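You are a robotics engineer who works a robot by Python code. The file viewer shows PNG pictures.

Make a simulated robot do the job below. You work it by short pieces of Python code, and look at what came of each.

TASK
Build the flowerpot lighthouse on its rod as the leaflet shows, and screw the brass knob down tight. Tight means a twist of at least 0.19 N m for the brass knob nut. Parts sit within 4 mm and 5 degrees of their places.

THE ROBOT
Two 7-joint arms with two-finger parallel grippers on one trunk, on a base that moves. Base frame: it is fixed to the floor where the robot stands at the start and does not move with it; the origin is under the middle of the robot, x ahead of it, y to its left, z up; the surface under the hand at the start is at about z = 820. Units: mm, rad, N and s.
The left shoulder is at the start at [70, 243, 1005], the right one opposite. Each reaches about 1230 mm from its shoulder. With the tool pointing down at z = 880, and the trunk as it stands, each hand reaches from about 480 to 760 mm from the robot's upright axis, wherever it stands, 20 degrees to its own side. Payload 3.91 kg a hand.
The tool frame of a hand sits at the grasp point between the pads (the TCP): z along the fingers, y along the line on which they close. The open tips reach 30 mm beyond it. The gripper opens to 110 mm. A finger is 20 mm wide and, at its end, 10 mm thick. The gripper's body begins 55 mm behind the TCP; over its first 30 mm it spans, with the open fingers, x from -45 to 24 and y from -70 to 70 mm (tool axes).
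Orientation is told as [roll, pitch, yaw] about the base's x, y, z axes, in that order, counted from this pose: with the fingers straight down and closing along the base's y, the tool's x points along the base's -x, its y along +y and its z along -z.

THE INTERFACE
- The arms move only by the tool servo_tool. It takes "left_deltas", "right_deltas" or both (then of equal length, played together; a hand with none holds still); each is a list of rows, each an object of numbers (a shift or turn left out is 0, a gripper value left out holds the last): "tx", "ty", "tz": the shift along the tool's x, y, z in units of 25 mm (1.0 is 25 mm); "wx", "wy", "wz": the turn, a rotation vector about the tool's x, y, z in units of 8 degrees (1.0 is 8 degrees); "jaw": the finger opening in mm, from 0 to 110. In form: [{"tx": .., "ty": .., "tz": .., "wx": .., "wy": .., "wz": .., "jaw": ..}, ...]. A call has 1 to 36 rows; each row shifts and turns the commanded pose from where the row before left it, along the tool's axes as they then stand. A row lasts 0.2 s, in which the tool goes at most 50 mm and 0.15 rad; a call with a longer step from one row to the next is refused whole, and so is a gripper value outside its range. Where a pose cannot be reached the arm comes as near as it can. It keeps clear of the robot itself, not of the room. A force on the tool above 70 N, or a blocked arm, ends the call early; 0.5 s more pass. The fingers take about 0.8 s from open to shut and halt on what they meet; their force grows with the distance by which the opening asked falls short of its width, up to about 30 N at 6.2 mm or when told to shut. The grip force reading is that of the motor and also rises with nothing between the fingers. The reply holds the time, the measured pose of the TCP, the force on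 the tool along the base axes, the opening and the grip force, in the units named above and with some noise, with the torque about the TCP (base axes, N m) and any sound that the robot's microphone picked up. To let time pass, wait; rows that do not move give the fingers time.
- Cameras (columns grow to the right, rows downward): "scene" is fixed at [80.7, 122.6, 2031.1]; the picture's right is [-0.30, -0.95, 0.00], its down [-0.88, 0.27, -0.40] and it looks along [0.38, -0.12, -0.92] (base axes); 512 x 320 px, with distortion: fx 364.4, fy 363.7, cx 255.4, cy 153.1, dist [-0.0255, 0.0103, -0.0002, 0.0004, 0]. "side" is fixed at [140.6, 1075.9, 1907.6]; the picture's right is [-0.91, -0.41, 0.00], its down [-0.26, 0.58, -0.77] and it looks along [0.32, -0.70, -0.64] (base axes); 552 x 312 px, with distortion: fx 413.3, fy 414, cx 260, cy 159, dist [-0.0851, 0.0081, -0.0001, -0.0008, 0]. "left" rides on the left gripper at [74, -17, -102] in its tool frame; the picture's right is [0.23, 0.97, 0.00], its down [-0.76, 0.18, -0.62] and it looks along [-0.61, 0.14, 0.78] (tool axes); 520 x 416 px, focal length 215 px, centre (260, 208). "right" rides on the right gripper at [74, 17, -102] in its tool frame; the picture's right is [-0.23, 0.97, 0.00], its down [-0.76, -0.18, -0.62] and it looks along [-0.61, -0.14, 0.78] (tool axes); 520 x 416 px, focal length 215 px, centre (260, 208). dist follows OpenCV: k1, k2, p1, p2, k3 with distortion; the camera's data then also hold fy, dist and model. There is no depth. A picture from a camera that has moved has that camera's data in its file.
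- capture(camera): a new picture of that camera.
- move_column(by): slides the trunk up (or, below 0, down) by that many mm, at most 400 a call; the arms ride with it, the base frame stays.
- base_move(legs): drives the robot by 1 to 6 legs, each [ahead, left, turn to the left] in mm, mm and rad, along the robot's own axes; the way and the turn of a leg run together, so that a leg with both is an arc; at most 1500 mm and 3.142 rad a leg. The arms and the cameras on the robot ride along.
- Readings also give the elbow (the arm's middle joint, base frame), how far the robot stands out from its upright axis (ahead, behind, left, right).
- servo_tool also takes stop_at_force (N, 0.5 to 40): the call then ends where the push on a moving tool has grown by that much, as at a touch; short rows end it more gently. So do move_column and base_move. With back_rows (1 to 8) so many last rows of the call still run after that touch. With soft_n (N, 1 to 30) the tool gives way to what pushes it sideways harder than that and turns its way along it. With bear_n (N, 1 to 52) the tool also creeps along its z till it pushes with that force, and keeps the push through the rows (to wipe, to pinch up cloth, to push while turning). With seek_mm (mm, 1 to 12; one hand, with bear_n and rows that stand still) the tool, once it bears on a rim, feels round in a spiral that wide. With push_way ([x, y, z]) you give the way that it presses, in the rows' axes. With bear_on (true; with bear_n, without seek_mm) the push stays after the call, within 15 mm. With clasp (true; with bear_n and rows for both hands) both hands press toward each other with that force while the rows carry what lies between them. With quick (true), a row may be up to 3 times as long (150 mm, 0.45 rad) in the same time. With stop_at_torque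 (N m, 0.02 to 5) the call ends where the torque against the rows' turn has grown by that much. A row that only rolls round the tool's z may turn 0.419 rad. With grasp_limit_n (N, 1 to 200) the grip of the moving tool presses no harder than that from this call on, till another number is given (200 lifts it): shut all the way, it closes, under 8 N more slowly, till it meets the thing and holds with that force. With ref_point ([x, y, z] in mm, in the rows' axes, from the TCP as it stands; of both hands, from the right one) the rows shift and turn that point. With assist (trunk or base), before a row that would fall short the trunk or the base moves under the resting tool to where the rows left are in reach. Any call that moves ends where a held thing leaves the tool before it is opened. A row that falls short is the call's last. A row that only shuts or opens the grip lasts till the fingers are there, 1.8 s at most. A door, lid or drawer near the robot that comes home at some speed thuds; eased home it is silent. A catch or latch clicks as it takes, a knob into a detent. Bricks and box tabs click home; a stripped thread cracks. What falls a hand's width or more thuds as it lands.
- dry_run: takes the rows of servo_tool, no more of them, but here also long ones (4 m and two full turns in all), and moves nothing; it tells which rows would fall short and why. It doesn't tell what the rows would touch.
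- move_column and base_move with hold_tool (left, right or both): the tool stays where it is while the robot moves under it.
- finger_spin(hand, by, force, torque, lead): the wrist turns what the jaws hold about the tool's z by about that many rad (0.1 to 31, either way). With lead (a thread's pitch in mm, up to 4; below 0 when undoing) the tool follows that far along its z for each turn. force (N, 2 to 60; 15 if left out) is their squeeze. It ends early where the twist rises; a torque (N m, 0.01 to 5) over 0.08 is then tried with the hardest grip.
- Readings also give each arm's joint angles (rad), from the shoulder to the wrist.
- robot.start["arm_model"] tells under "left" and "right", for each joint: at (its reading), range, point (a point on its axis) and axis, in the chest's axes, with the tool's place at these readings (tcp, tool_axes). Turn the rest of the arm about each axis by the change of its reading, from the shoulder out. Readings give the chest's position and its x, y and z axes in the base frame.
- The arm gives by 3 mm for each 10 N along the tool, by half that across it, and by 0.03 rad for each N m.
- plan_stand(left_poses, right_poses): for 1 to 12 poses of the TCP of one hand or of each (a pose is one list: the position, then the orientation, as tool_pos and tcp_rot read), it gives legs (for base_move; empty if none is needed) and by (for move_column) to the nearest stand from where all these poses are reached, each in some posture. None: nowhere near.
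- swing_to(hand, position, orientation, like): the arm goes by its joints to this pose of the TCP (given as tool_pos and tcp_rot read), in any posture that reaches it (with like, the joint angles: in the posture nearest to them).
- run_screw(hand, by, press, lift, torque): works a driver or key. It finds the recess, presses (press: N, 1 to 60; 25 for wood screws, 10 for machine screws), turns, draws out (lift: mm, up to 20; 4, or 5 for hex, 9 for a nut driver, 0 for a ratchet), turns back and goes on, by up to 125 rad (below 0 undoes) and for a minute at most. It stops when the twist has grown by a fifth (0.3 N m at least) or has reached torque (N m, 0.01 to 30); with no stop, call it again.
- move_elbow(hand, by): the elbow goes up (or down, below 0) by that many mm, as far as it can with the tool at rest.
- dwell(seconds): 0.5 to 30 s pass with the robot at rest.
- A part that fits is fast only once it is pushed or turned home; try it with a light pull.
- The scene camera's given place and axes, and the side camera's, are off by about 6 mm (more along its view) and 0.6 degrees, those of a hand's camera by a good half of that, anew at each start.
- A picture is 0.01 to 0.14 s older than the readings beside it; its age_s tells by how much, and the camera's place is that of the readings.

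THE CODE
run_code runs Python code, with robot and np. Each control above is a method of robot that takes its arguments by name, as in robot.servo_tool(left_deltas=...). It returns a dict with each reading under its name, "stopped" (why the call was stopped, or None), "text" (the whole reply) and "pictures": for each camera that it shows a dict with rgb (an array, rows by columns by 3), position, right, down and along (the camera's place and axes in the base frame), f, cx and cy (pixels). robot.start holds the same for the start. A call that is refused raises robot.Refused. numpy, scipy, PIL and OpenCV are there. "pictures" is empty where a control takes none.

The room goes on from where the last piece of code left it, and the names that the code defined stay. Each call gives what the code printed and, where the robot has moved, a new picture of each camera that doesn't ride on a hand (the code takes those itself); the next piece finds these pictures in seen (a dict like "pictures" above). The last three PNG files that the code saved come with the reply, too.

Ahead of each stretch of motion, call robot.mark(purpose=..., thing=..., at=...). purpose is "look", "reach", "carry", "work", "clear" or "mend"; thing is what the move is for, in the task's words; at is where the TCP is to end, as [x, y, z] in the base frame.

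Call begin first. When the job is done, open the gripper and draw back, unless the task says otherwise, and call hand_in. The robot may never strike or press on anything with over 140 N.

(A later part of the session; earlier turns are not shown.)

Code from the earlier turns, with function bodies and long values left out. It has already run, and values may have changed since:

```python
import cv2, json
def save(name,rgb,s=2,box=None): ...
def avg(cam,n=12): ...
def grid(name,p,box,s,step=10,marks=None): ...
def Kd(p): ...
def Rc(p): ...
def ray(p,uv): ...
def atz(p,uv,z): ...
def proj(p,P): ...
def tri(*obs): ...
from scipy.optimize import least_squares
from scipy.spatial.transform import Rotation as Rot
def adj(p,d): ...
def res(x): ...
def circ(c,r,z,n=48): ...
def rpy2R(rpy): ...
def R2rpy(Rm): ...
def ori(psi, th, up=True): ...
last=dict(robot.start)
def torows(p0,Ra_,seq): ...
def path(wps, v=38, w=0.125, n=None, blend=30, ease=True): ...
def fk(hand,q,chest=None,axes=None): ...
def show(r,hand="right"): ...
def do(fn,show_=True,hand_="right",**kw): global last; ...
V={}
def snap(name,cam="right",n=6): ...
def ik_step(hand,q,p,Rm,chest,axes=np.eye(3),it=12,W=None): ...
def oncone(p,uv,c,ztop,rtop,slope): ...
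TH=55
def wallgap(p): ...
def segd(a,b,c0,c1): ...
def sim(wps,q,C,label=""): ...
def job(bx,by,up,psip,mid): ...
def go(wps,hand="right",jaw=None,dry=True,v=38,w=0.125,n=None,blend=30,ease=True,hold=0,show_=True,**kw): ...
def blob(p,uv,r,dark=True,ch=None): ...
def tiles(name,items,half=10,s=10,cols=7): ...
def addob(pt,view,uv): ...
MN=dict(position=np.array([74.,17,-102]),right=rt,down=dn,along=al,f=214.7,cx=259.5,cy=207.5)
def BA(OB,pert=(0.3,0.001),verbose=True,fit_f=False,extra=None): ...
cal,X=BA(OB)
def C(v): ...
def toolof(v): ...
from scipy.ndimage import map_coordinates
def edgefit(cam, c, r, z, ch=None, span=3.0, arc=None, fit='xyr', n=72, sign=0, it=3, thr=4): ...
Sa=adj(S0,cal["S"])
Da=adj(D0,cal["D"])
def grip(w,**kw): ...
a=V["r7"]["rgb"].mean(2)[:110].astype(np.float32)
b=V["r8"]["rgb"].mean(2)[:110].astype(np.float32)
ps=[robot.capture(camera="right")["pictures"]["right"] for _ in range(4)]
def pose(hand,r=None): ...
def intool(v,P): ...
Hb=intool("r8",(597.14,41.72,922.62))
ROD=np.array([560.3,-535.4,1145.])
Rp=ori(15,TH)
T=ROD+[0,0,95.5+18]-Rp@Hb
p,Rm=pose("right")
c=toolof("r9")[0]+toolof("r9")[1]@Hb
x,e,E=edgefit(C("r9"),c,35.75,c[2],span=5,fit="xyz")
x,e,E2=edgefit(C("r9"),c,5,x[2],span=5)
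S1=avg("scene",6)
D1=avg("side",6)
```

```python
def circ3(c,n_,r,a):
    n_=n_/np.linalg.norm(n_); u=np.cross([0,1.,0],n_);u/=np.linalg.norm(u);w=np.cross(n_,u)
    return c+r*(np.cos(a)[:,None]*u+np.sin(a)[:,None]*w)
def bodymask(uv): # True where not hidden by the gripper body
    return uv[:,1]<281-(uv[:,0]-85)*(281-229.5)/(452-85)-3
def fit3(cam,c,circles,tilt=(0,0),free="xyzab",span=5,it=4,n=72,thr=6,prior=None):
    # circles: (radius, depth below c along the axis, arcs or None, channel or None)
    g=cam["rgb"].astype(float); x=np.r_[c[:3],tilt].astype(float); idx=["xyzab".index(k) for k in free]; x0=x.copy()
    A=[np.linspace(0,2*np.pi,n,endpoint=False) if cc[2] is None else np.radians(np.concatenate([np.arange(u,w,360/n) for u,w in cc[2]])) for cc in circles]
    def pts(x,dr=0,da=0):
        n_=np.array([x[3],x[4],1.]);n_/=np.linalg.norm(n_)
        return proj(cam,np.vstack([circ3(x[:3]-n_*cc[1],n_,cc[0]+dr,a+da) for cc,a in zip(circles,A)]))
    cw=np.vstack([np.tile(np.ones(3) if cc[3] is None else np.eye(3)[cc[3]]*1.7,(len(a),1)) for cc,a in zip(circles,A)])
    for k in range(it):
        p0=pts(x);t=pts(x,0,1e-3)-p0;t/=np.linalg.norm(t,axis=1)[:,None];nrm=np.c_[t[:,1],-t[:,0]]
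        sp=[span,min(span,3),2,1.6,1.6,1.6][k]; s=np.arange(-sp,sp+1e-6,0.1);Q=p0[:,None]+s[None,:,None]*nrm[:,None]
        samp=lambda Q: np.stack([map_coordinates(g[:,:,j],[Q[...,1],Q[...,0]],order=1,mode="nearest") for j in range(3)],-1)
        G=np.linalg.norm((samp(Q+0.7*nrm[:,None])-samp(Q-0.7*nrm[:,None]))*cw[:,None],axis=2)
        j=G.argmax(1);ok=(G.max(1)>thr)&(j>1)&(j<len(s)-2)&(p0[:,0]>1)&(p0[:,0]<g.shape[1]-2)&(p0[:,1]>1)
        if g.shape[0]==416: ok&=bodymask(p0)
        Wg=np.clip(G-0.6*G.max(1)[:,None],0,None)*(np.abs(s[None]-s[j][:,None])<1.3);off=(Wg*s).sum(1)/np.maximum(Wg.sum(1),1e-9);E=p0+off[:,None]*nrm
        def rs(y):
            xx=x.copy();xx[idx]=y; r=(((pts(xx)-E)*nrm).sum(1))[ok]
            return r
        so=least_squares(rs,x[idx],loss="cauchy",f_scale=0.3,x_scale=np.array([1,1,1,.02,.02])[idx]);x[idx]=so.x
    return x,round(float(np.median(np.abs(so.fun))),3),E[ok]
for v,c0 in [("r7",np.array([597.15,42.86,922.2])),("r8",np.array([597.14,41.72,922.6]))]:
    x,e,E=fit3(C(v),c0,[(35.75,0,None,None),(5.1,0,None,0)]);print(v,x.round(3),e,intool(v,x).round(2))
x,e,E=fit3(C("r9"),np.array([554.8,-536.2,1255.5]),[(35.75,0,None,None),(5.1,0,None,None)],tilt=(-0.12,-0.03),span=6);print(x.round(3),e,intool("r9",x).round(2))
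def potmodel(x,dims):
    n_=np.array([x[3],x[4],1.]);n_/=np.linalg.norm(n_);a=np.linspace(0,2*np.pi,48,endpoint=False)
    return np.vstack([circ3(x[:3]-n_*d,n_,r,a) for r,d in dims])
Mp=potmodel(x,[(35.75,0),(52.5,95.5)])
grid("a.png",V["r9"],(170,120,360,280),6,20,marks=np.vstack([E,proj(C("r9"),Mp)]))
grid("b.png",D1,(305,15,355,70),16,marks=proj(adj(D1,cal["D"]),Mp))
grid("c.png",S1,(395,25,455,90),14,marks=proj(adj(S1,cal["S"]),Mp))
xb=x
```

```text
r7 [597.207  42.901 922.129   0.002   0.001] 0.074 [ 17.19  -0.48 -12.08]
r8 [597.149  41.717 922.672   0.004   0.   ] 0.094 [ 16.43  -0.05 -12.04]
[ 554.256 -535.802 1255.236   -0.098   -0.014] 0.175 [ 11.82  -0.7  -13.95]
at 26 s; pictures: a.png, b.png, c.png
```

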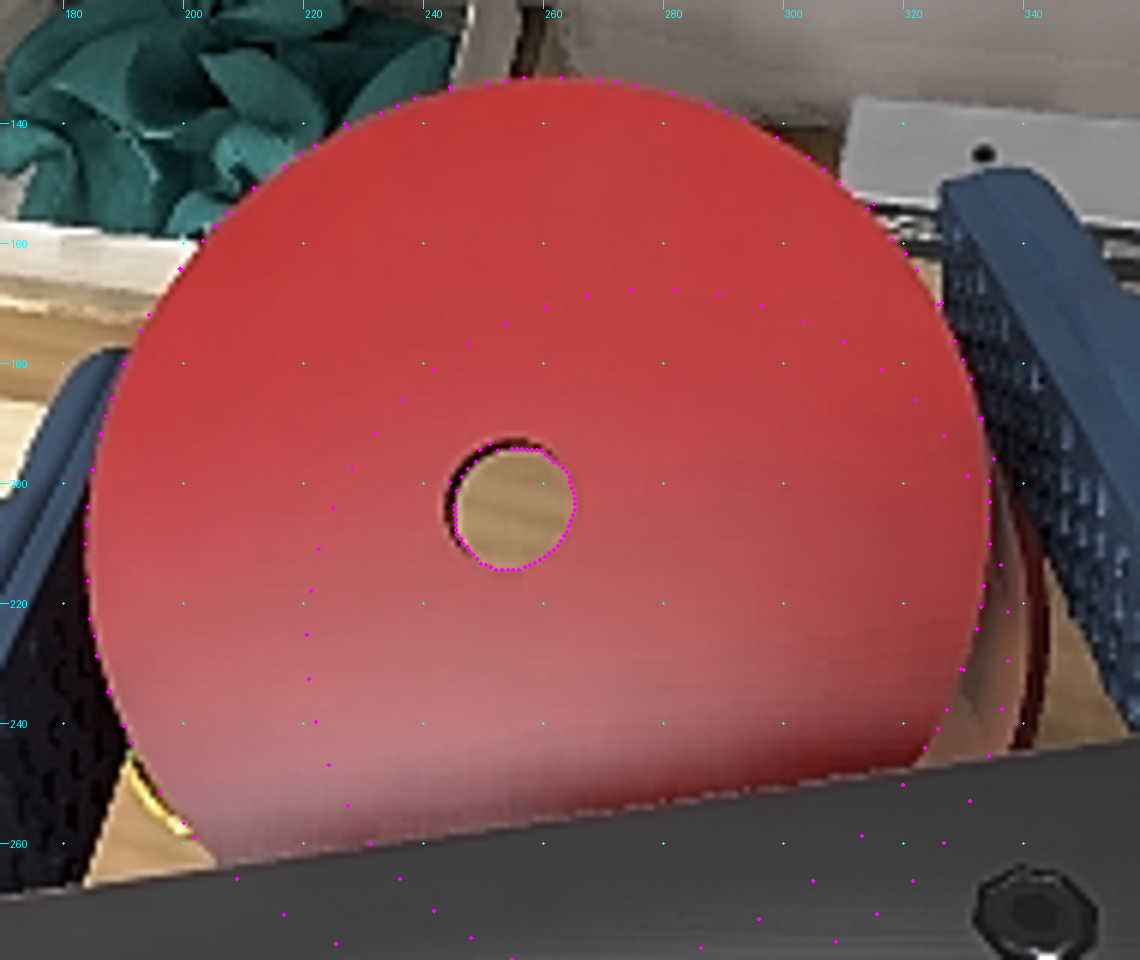

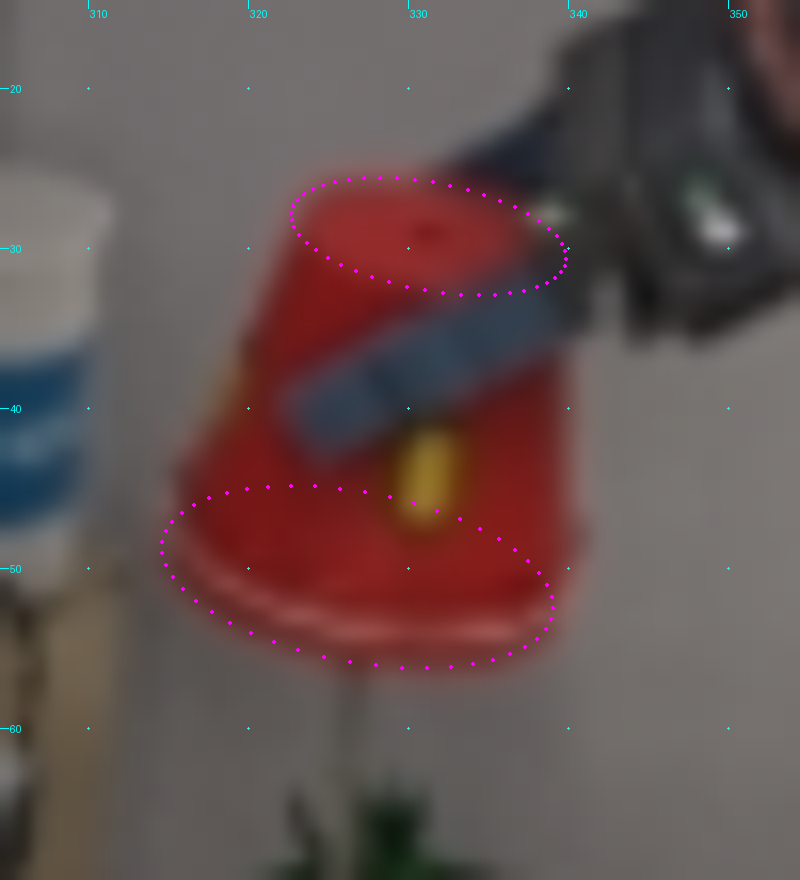

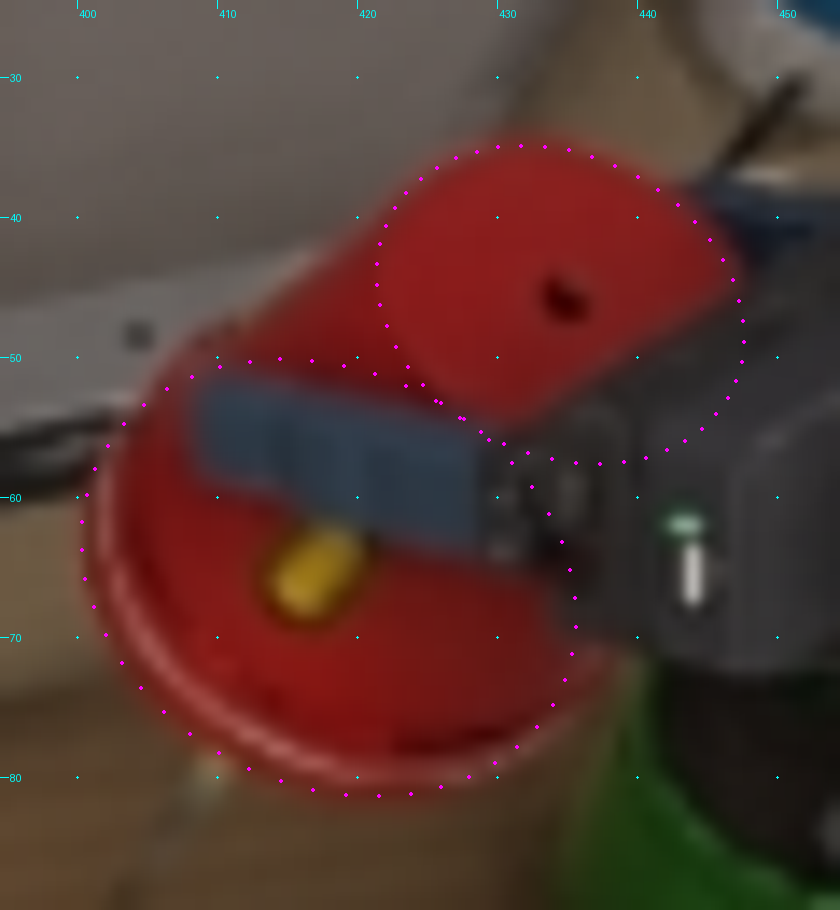

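```python
def rodedges(cam,c0,tilt,r,zs,span=4,z0=1000):
    g=cam["rgb"].astype(float)
    P=np.c_[c0[0]+tilt[0]*(zs-z0),c0[1]+tilt[1]*(zs-z0),zs]; d=P-cam["position"]; s_=np.cross(d,[0,0,1.]);s_/=np.linalg.norm(s_,axis=1)[:,None]
    out=[]
    for sg in(-1,1):
        p0=proj(cam,P+sg*r*s_);t=proj(cam,P+sg*r*s_+[0,0,0.1])-p0;t/=np.linalg.norm(t,axis=1)[:,None];nrm=np.c_[t[:,1],-t[:,0]]
        wpx=np.linalg.norm(p0-proj(cam,P),axis=1)
        s=np.arange(-span,span+1e-6,0.1);Q=p0[:,None]+s[None,:,None]*nrm[:,None]
        samp=lambda Q: np.stack([map_coordinates(g[:,:,j],[Q[...,1],Q[...,0]],order=1,mode="nearest") for j in range(3)],-1)
        G=np.linalg.norm(samp(Q+0.7*nrm[:,None])-samp(Q-0.7*nrm[:,None]),axis=2)*(np.abs(s)[None]<np.maximum(wpx[:,None],1.2))
        j=G.argmax(1);ok=(G.max(1)>8)&(j>1)&(j<len(s)-2)&(p0[:,0]>2)&(p0[:,0]<517)&(p0[:,1]>2)&bodymask(p0)
        Wg=np.clip(G-0.6*G.max(1)[:,None],0,None)*(np.abs(s[None]-s[j][:,None])<1.3);off=(Wg*s).sum(1)/np.maximum(Wg.sum(1),1e-9)
        out.append((p0+off[:,None]*nrm)[ok])
    return out
def rays(cam,UV):
    UV=np.atleast_2d(UV);n=np.c_[(UV[:,0]-cam["cx"])/cam["f"],(UV[:,1]-cam["cy"])/cam["f"],np.ones(len(UV))]@Rc(cam); return n/np.linalg.norm(n,axis=1)[:,None]
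def rodfit(views,x0,free=(0,1,2,3,4),it=3):
    x=np.array(x0,float);free=list(free)
    for k in range(it):
        data=[]
        for v,zs in views:
            cam=C(v)
            for sg,E in zip((-1,1),rodedges(cam,x[:2],x[2:4],x[4],zs,span=[5,3,2][min(k,2)])):
                if len(E): data.append((v,cam,sg,E,rays(cam,E)))
        def rs(y,det=False):
            xx=x.copy();xx[free]=y;a=np.array([xx[2],xx[3],1]);c=np.array([xx[0],xx[1],1000]);out=[]
            for v,cam,sg,E,rr in data:
                n_=np.cross(rr,a);n_/=np.linalg.norm(n_,axis=1)[:,None]; out.append(n_@(cam["position"]-c)-sg*xx[4])
            return [(d[0],d[2],len(o),np.median(o).round(2)) for d,o in zip(data,out)] if det else np.concatenate(out)
        so=least_squares(rs,x[free],loss="cauchy",f_scale=0.5,x_scale=np.array([1,1,.01,.01,1])[free]);x[free]=so.x
    return x,rs(so.x,True),data
x,det,data=rodfit([("r0",np.arange(860,1100,3.)),("r1",np.arange(860,1130,3.)),("r2",np.arange(860,1130,3.)),("r3",np.arange(860,950,3.)),("r4",np.arange(860,1000,3.)),("r5",np.arange(860,1050,3.))],[560.3,-535.4,0,0,4])
print(x.round(4),det)
print(tri((Sa,(416.5,69.5)),(Da,(326.8,55))),tri((Sa,(383.6,118.6)),(Da,(320.5,114))))
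print(proj(Sa,[[560.3,-535.4,z] for z in(1135,1140,1145,1150)]),proj(Da,[[560.3,-535.4,z] for z in(1135,1140,1145,1150)]))
grid("a.png",V["r5"],(400,100,520,210),9,marks=np.vstack([d[3] for d in data if d[0]=="r5"]))
x,e,E=fit3(C("r9"),xb[:3],[(35.75,0,None,None),(5.1,0,[(130,300)],None)],tilt=xb[3:],span=3);print(x.round(3),e,intool("r9",x).round(2));xb=x
```

```text
[ 561.6455 -535.3307   -0.0016    0.0047    3.9631] [('r0', -1, 69, np.float64(-0.17)), ('r0', 1, 59, np.float64(0.02)), ('r1', -1, 89, np.float64(-0.36)), ('r1', 1, 89, np.float64(-0.66)), ('r2', -1, 67, np.float64(0.87)), ('r2', 1, 71, np.float64(0.84)), ('r3', -1, 30, np.float64(0.58)), ('r3', 1, 30, np.float64(0.3)), ('r4', -1, 47, np.float64(-0.33)), ('r4', 1, 47, np.float64(-0.39)), ('r5', -1, 40, np.float64(0.15)), ('r5', 1, 39, np.float64(0.01))]
(array([ 563.88529854, -540.32182826, 1137.12441923]), [array([0. , 0.2]), array([-0.1, -0.1])]) (array([ 563.8894388 , -538.41991152,  836.93788939]), [array([0.1, 0.2]), array([-0.1, -0.1])])
[[415.37085975  71.50771494]
 [416.04374794  70.49168248]
 [416.72226477  69.46710639]
 [417.40648122  68.43387905]] [[327.07482025  55.95980023]
 [327.18704758  54.88070736]
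 [327.29956728  53.79810137]
 [327.41237997  52.71196907]]
[ 554.279 -535.808 1255.297   -0.094   -0.014] 0.137 [ 11.88  -0.68 -13.96]
at 26 s; pictures: a.png
```

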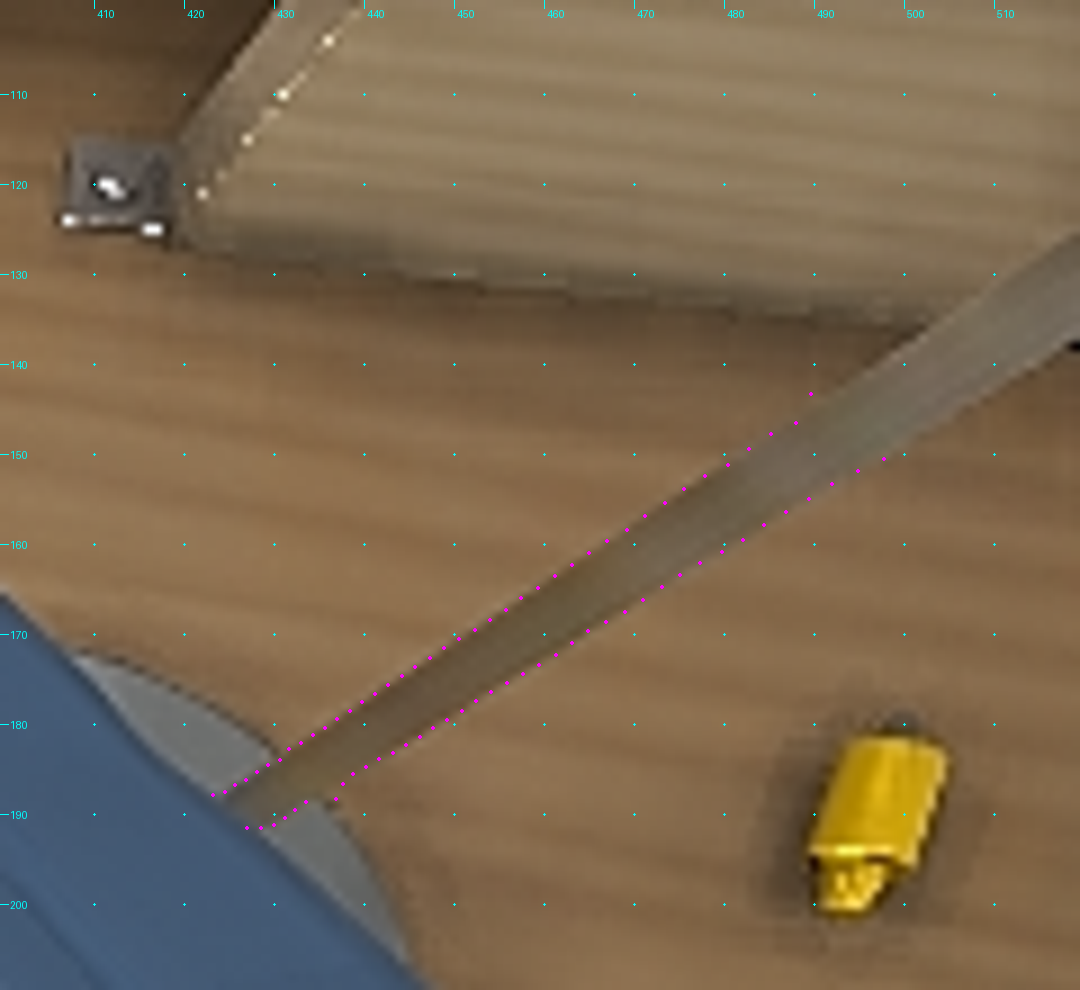

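```python
ROD=np.array([561.5,-535.2,1143.])
def rel(d,**kw):
    p,Rm=pose("right"); return go([(p+np.array(d,float),Rm)],**kw)
p,Rm=pose("right"); H=intool("r9",xb); d=ROD+[0,0,11]-(p+Rm@H); print(d)
r=go([(p+[d[0],d[1],-30],Rm),(p+d,Rm)],v=22,blend=15)
snap("r10",n=12)
t,Rt=toolof("r10")
x,e,E=fit3(C("r10"),t+Rt@H,[(35.75,0,None,None),(5.1,0,[(130,300)],None)],tilt=xb[3:],span=5);print(x.round(3),e,intool("r10",x).round(2));xb=x
grid("a.png",V["r10"],(0,0,520,300),3,20,marks=E)
q=dict(V["r10"]);q["rgb"]=255*(q["rgb"]/255)**0.6
grid("b.png",q,(235,185,277,227),22,5,marks=proj(C("r10"),np.vstack([circ(ROD,3,ROD[2],24)])))
```

```text
[   7.19283516    0.49176458 -100.96742148]
t 28.0 stopped: None
right {'tool_pos': [566.2, -534.3, 1133.9], 'tcp_rot': [-0.004, 0.955, -2.88], 'force': [0.3, -0.1, -2.3], 'ft_torque': [-0.01, 0.0, 0.02], 'gripper_width': 84.0, 'finger_force': 23.9, 'joint angles': [2.103, 1.354, -1.927, 1.791, -1.618, 0.759, 0.232], 'elbow': [-57.9, -744.4, 1177.9]}
{"right joints allow a turn about the tool's z of": [2.618, -3.142], 'robot x, y, heading': [-262.7, 20.7, 0.001], 'chest position': [-254.6, 19.9, 1110.1]}
rows 7 miss [ 0.3  0.3 -2.1] rot miss [ 0.002  0.001 -0.   ]
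[ 561.944 -534.964 1152.178   -0.083   -0.011] 0.195 [ 12.05  -0.69 -14.  ]
at 28 s; pictures: scene, side, a.png, b.png
```

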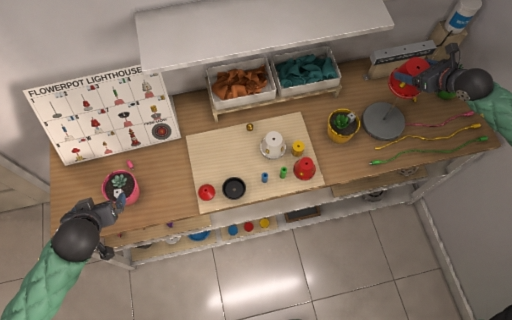

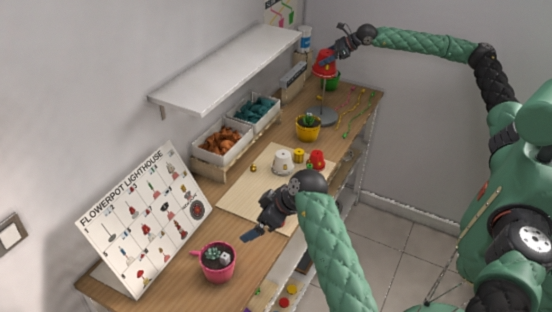

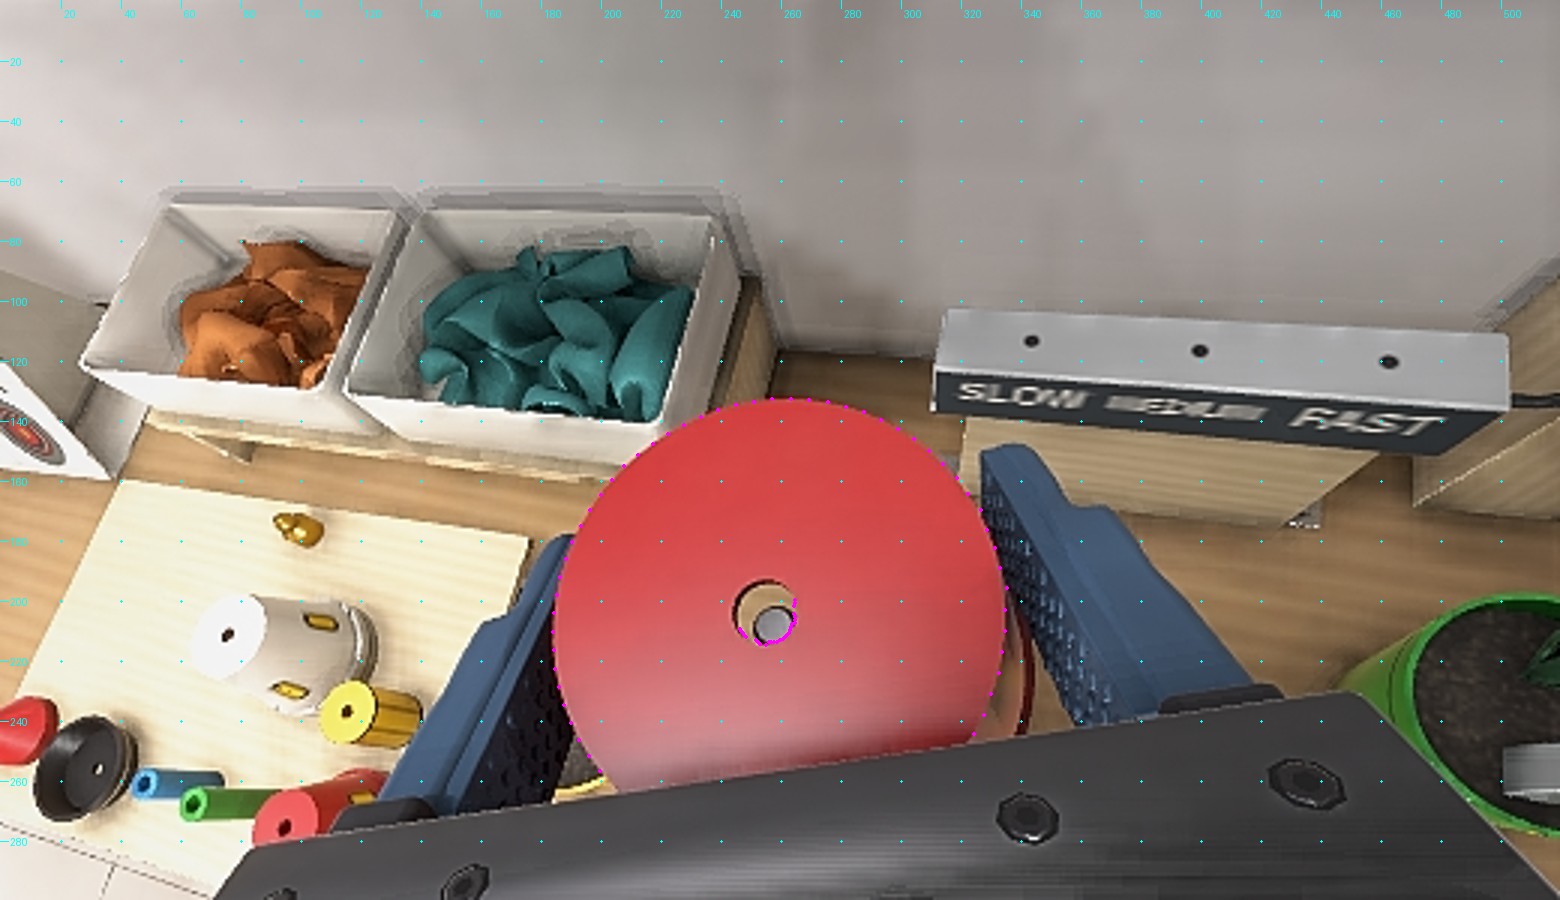

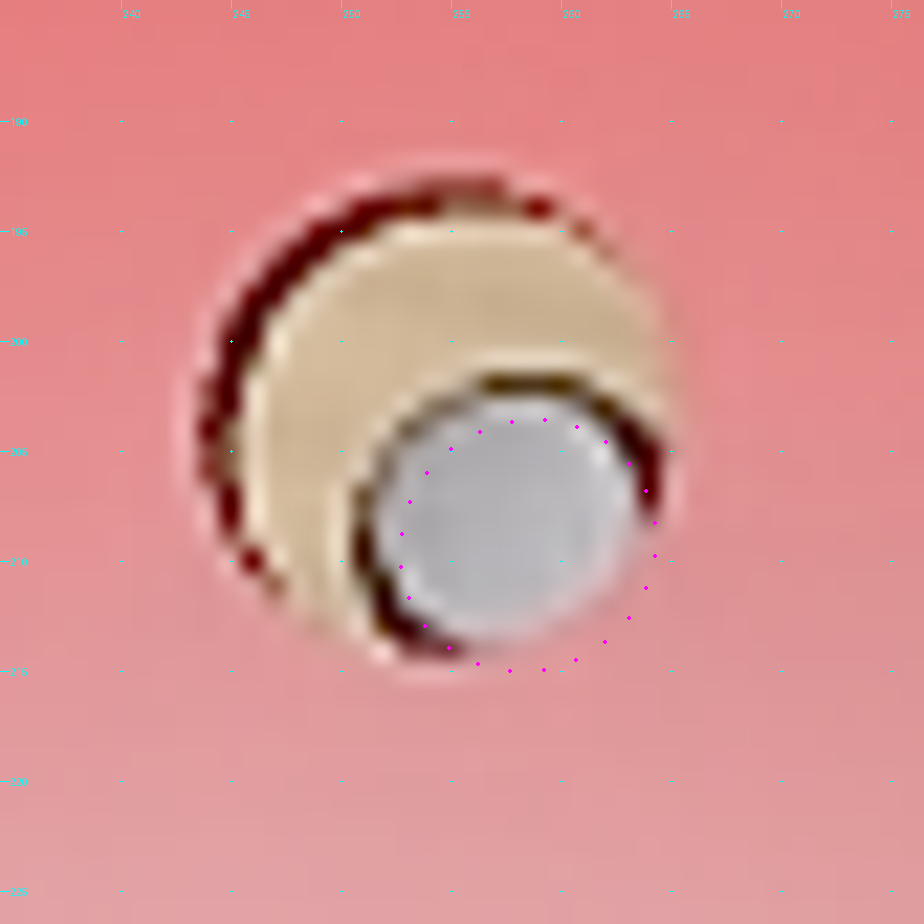

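```python
tip=atz(C("r10"),(257.6,208.3),1143); print(tip, xb[:3])
d=np.r_[tip[:2]-xb[:2],0]
p,Rm=pose("right")
r=go([(p+d+[0,0,-3],Rm),(p+d+[0,0,-24],Rm)],n=8,ease=False,blend=0,stop_at_force=3.5,hold=0)
snap("r11",n=12)
t,Rt=toolof("r11")
x,e,E=fit3(C("r11"),t+Rt@H,[(35.75,0,None,None)],tilt=xb[3:],span=5,free="xyz");print(x.round(3),e,intool("r11",x).round(2));xb=x
grid("a.png",V["r11"],(170,120,360,280),6,20,marks=np.vstack([E,proj(C("r11"),circ(tip,3,1143,24))]))
```

```text
[ 561.96576308 -534.67318693 1143.        ] [ 561.94424927 -534.96382899 1152.17813535]
t 30.0 stopped: None
right {'tool_pos': [565.4, -533.4, 1111.8], 'tcp_rot': [-0.004, 0.955, -2.88], 'force': [-0.5, -1.2, -3.4], 'ft_torque': [0.0, -0.03, -0.03], 'gripper_width': 84.0, 'finger_force': 24.3, 'joint angles': [2.072, 1.361, -1.93, 1.801, -1.644, 0.73, 0.244], 'elbow': [-58.3, -742.8, 1170.2]}
{"right joints allow a turn about the tool's z of": [2.618, -3.142], 'robot x, y, heading': [-262.7, 20.7, 0.003], 'chest position': [-254.7, 19.9, 1110.1]}
rows 8 miss [ 0.  -0.4  1.6] rot miss [-0.001  0.002 -0.   ]
[ 562.6   -535.938 1129.369   -0.083   -0.011] 0.108 [ 11.89  -0.7  -14.04]
at 30 s; pictures: scene, side, a.png
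```

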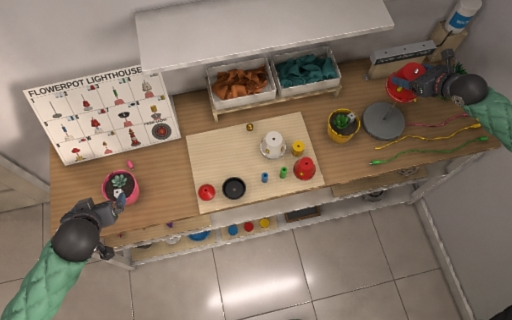

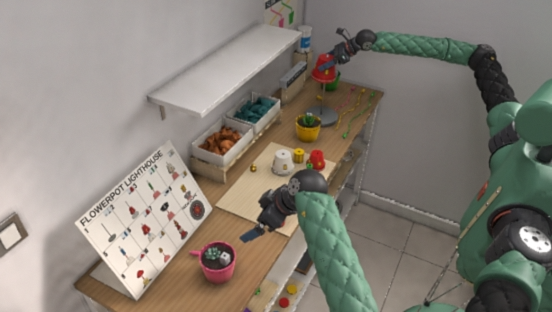

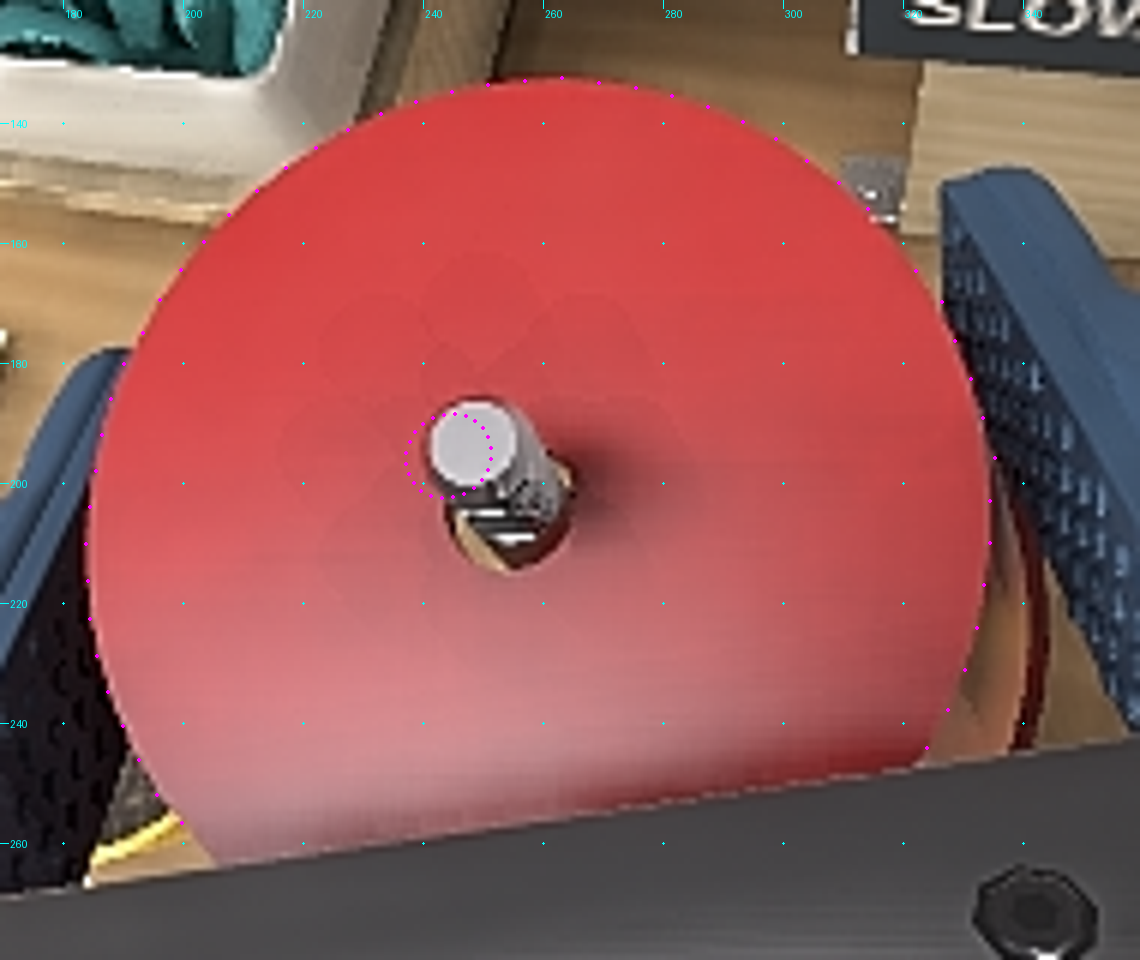

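```python
S1=avg("scene",8);D1=avg("side",8)
p,Rm=pose("right")
line=np.array([[561.8,-535,z] for z in np.arange(1143,1300,6.)]); cp=np.array([p+Rm@MN["position"],C("r11")["position"],p])
grid("a.png",D1,(305,10,385,90),12,marks=proj(Da,np.vstack([line,cp])))
grid("b.png",S1,(385,30,485,120),10,marks=proj(Sa,np.vstack([line,cp])))
x,e,E=edgefit(C("r11"),atz(C("r11"),(248.3,193.3),1143),3,1143);print(x,e,xb)
```

```text
[ 562.96734115 -536.25308477 1143.            3.013764  ] 0.09070673447479033 [ 562.60031094 -535.93766268 1129.36897175   -0.08286325   -0.01051115]
at 30 s; pictures: a.png, b.png
```

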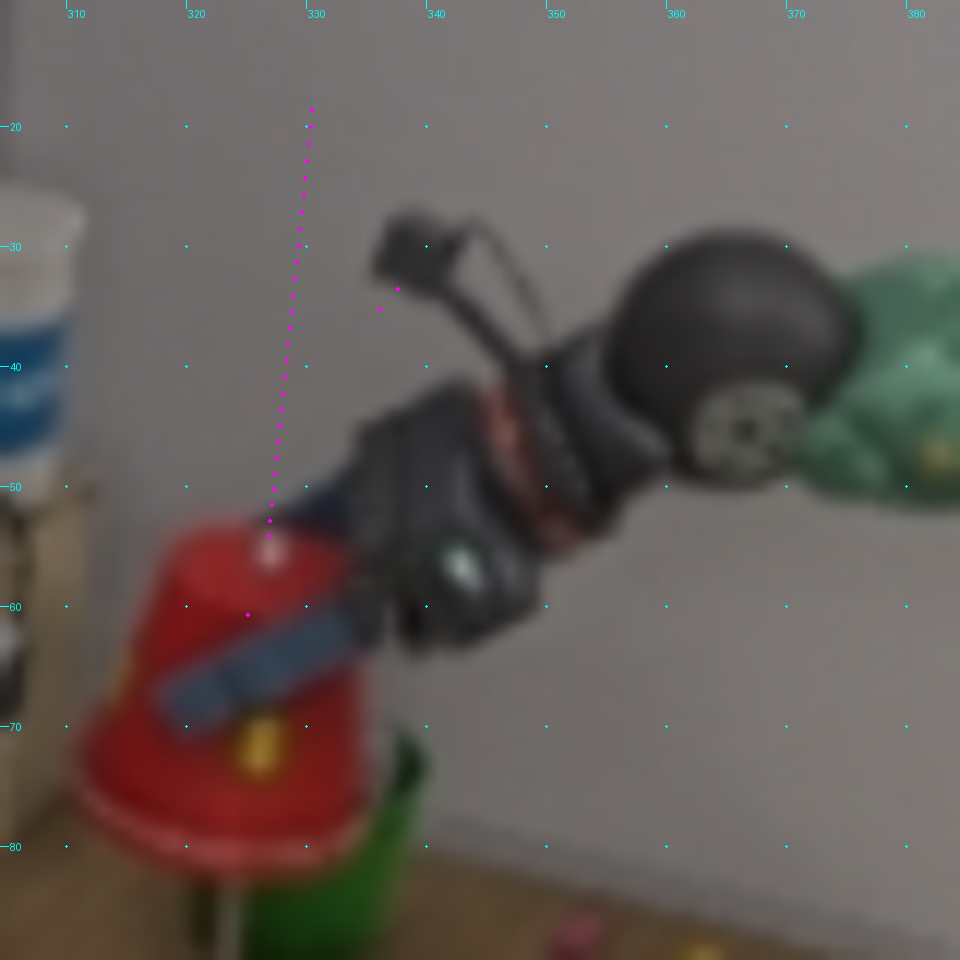

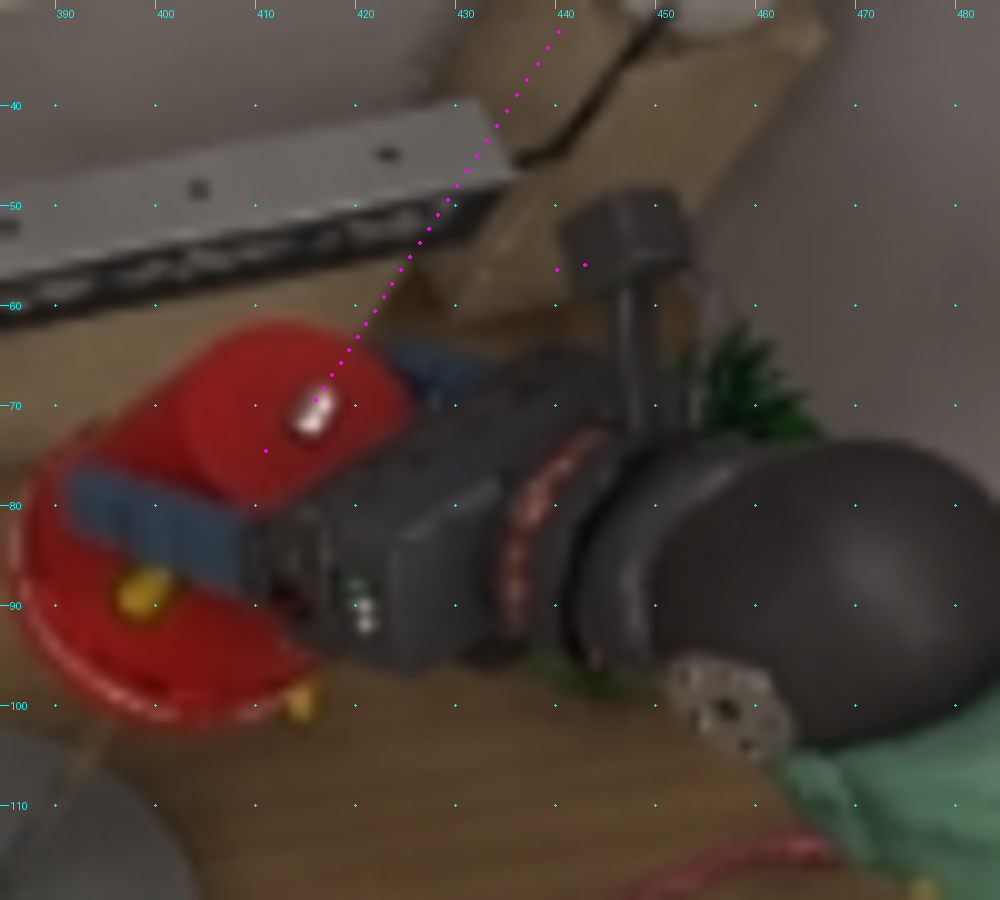

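```python
r=rel([0.3,-0.3,-178],v=17)
snap("r12",n=8)
t,Rt=toolof("r12")
x,e,E=fit3(C("r12"),t+Rt@H,[(35.75,0,None,None)],tilt=xb[3:],span=5,free="xyzab");print(x.round(3),e,intool("r12",x).round(2));xb=x
grid("a.png",V["r12"],(0,0,520,300),3,20,marks=E)
grid("b.png",V["r12"],(215,160,285,230),14,10)
```

```text
t 32.8 stopped: None
right {'tool_pos': [568.6, -533.5, 934.1], 'tcp_rot': [-0.004, 0.955, -2.88], 'force': [0.9, 1.3, -3.0], 'ft_torque': [-0.08, 0.01, -0.01], 'gripper_width': 83.5, 'finger_force': 21.9, 'joint angles': [1.854, 1.361, -2.021, 1.81, -1.874, 0.452, 0.384], 'elbow': [-52.9, -747.0, 1140.3]}
{"right joints allow a turn about the tool's z of": [2.618, -3.491], 'robot x, y, heading': [-262.7, 20.7, 0.001], 'chest position': [-253.8, 19.3, 1113.1]}
rows 12 miss [2.7 0.5 0.4] rot miss [ 0.001 -0.001 -0.   ]
[ 559.04  -537.582  950.463   -0.307   -0.011] 0.164 [  6.85  -0.38 -18.63]
at 33 s; pictures: scene, side, a.png, b.png
```

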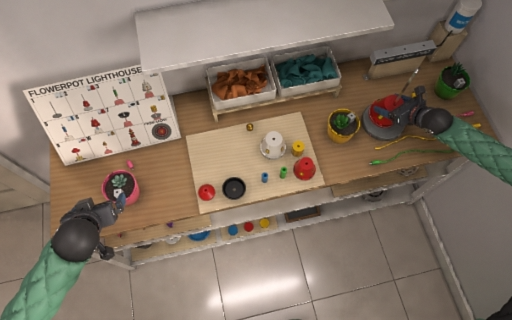

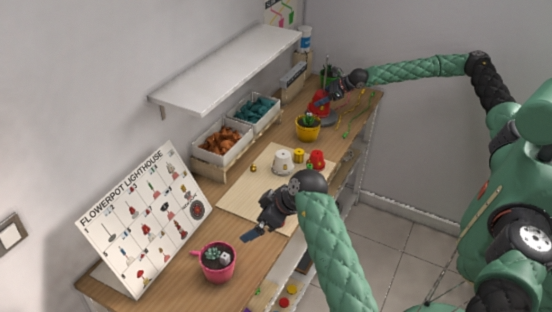

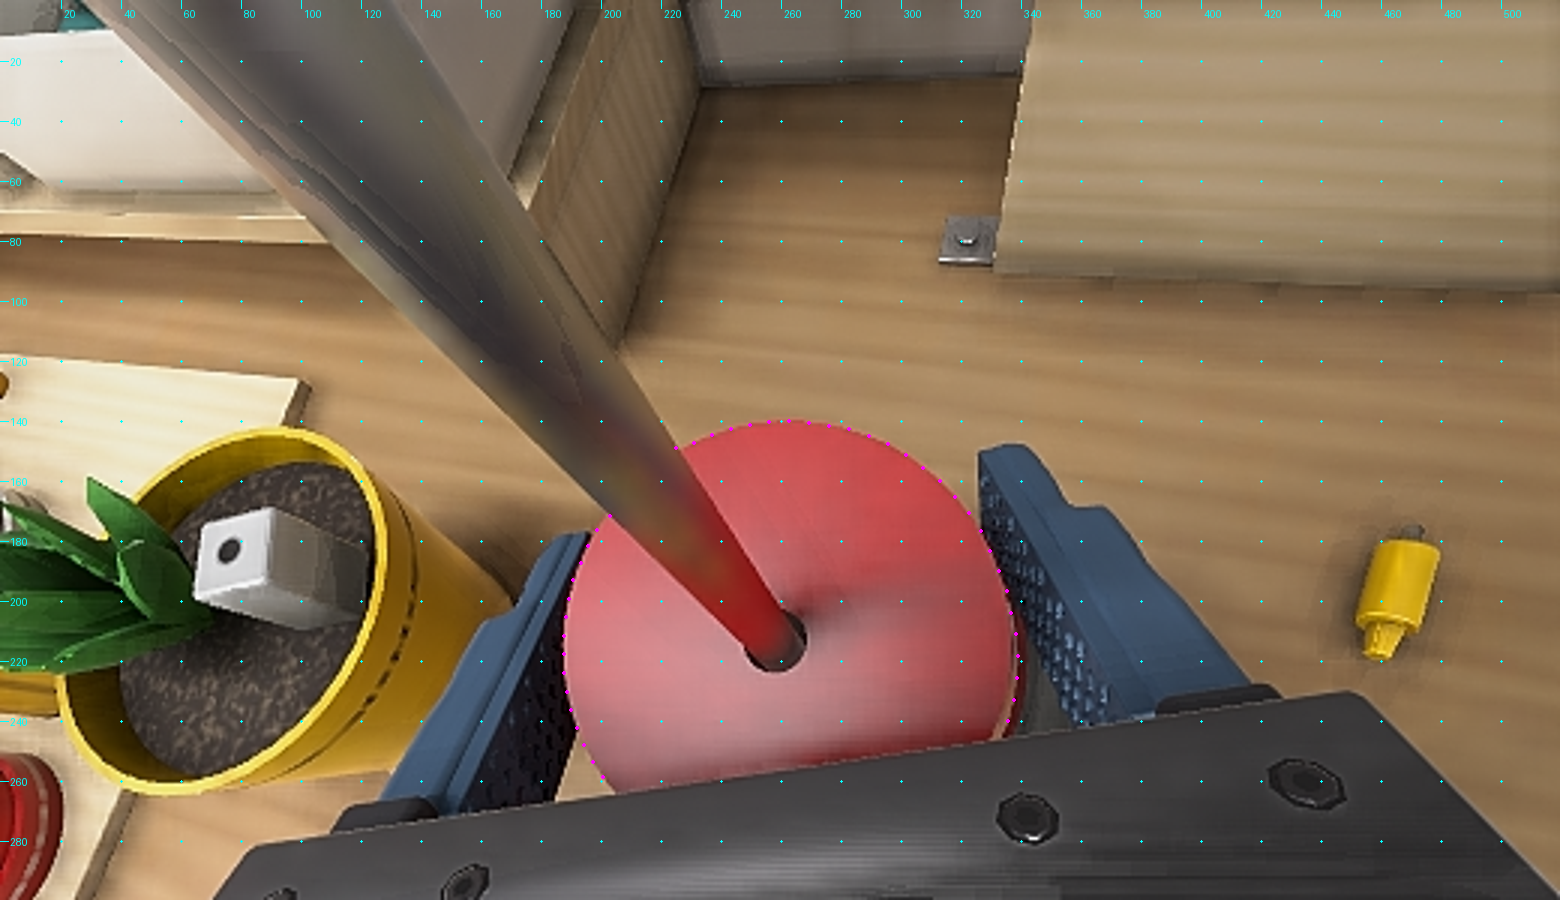

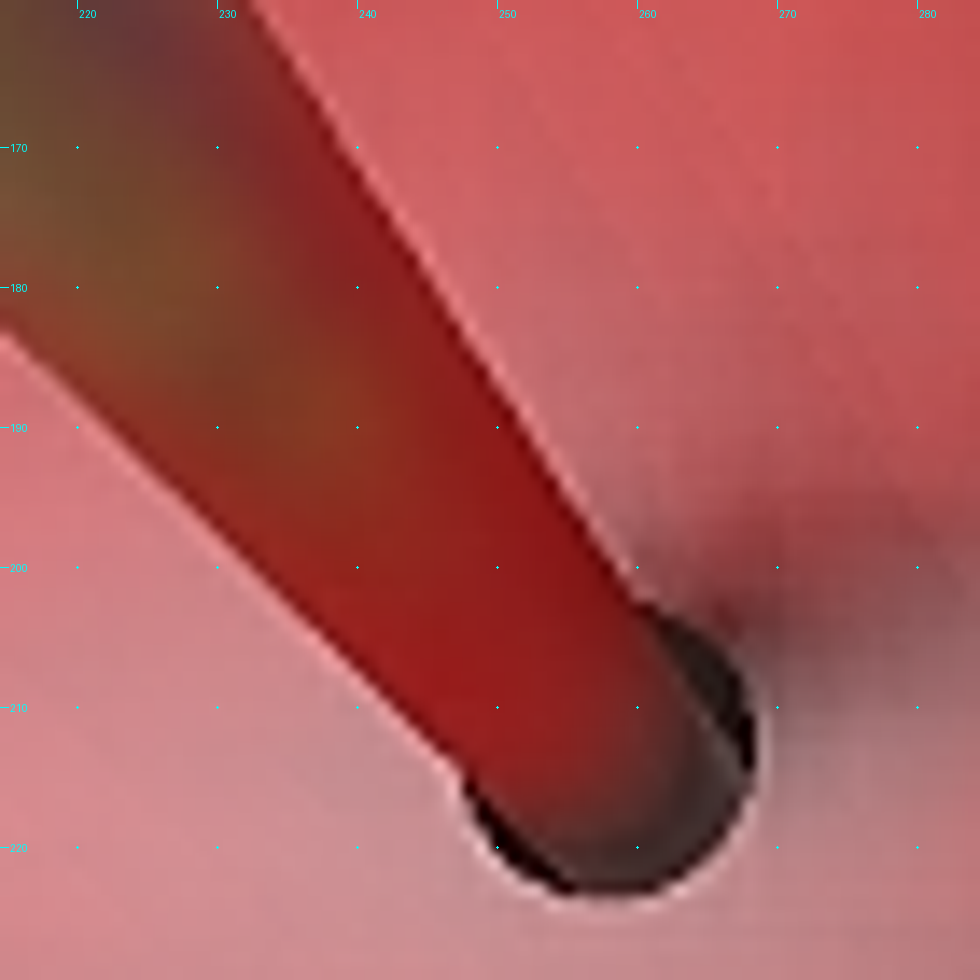

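```python
S1=avg("scene",8);D1=avg("side",8)
x,e,E=fit3(C("r12"),[561,-537,950],[(35.75,0,[(-40,20),(80,125)],None),(5.1,0,[(150,300)],None)],tilt=(-.2,0),span=3,free="xyzab",n=144);print(x.round(3),e,intool("r12",x).round(2));xb=x
Mp=np.vstack([potmodel(x,[(35.75,0),(52.5,95.5)]),circ((560,-535.5),76.5,840.5)])
grid("a.png",D1,(295,75,355,135),16,marks=proj(Da,Mp))
grid("b.png",S1,(355,80,425,145),14,marks=proj(Sa,Mp))
grid("c.png",V["r12"],(170,120,360,280),6,20,marks=np.vstack([E,proj(C("r12"),Mp)]))
print(rodfit([("r12",np.arange(960,1030,1.))],[560,-536,0,0,4],free=(0,1))[:2])
```

```text
[ 561.714 -537.104  948.937   -0.177   -0.054] 0.093 [  7.17  -0.15 -15.54]
(array([ 558.44004737, -539.22651271,    0.        ,    0.        ,    4.        ]), [('r12', -1, 14, np.float64(-0.02)), ('r12', 1, 69, np.float64(-0.02))])
at 33 s; pictures: a.png, b.png, c.png
```

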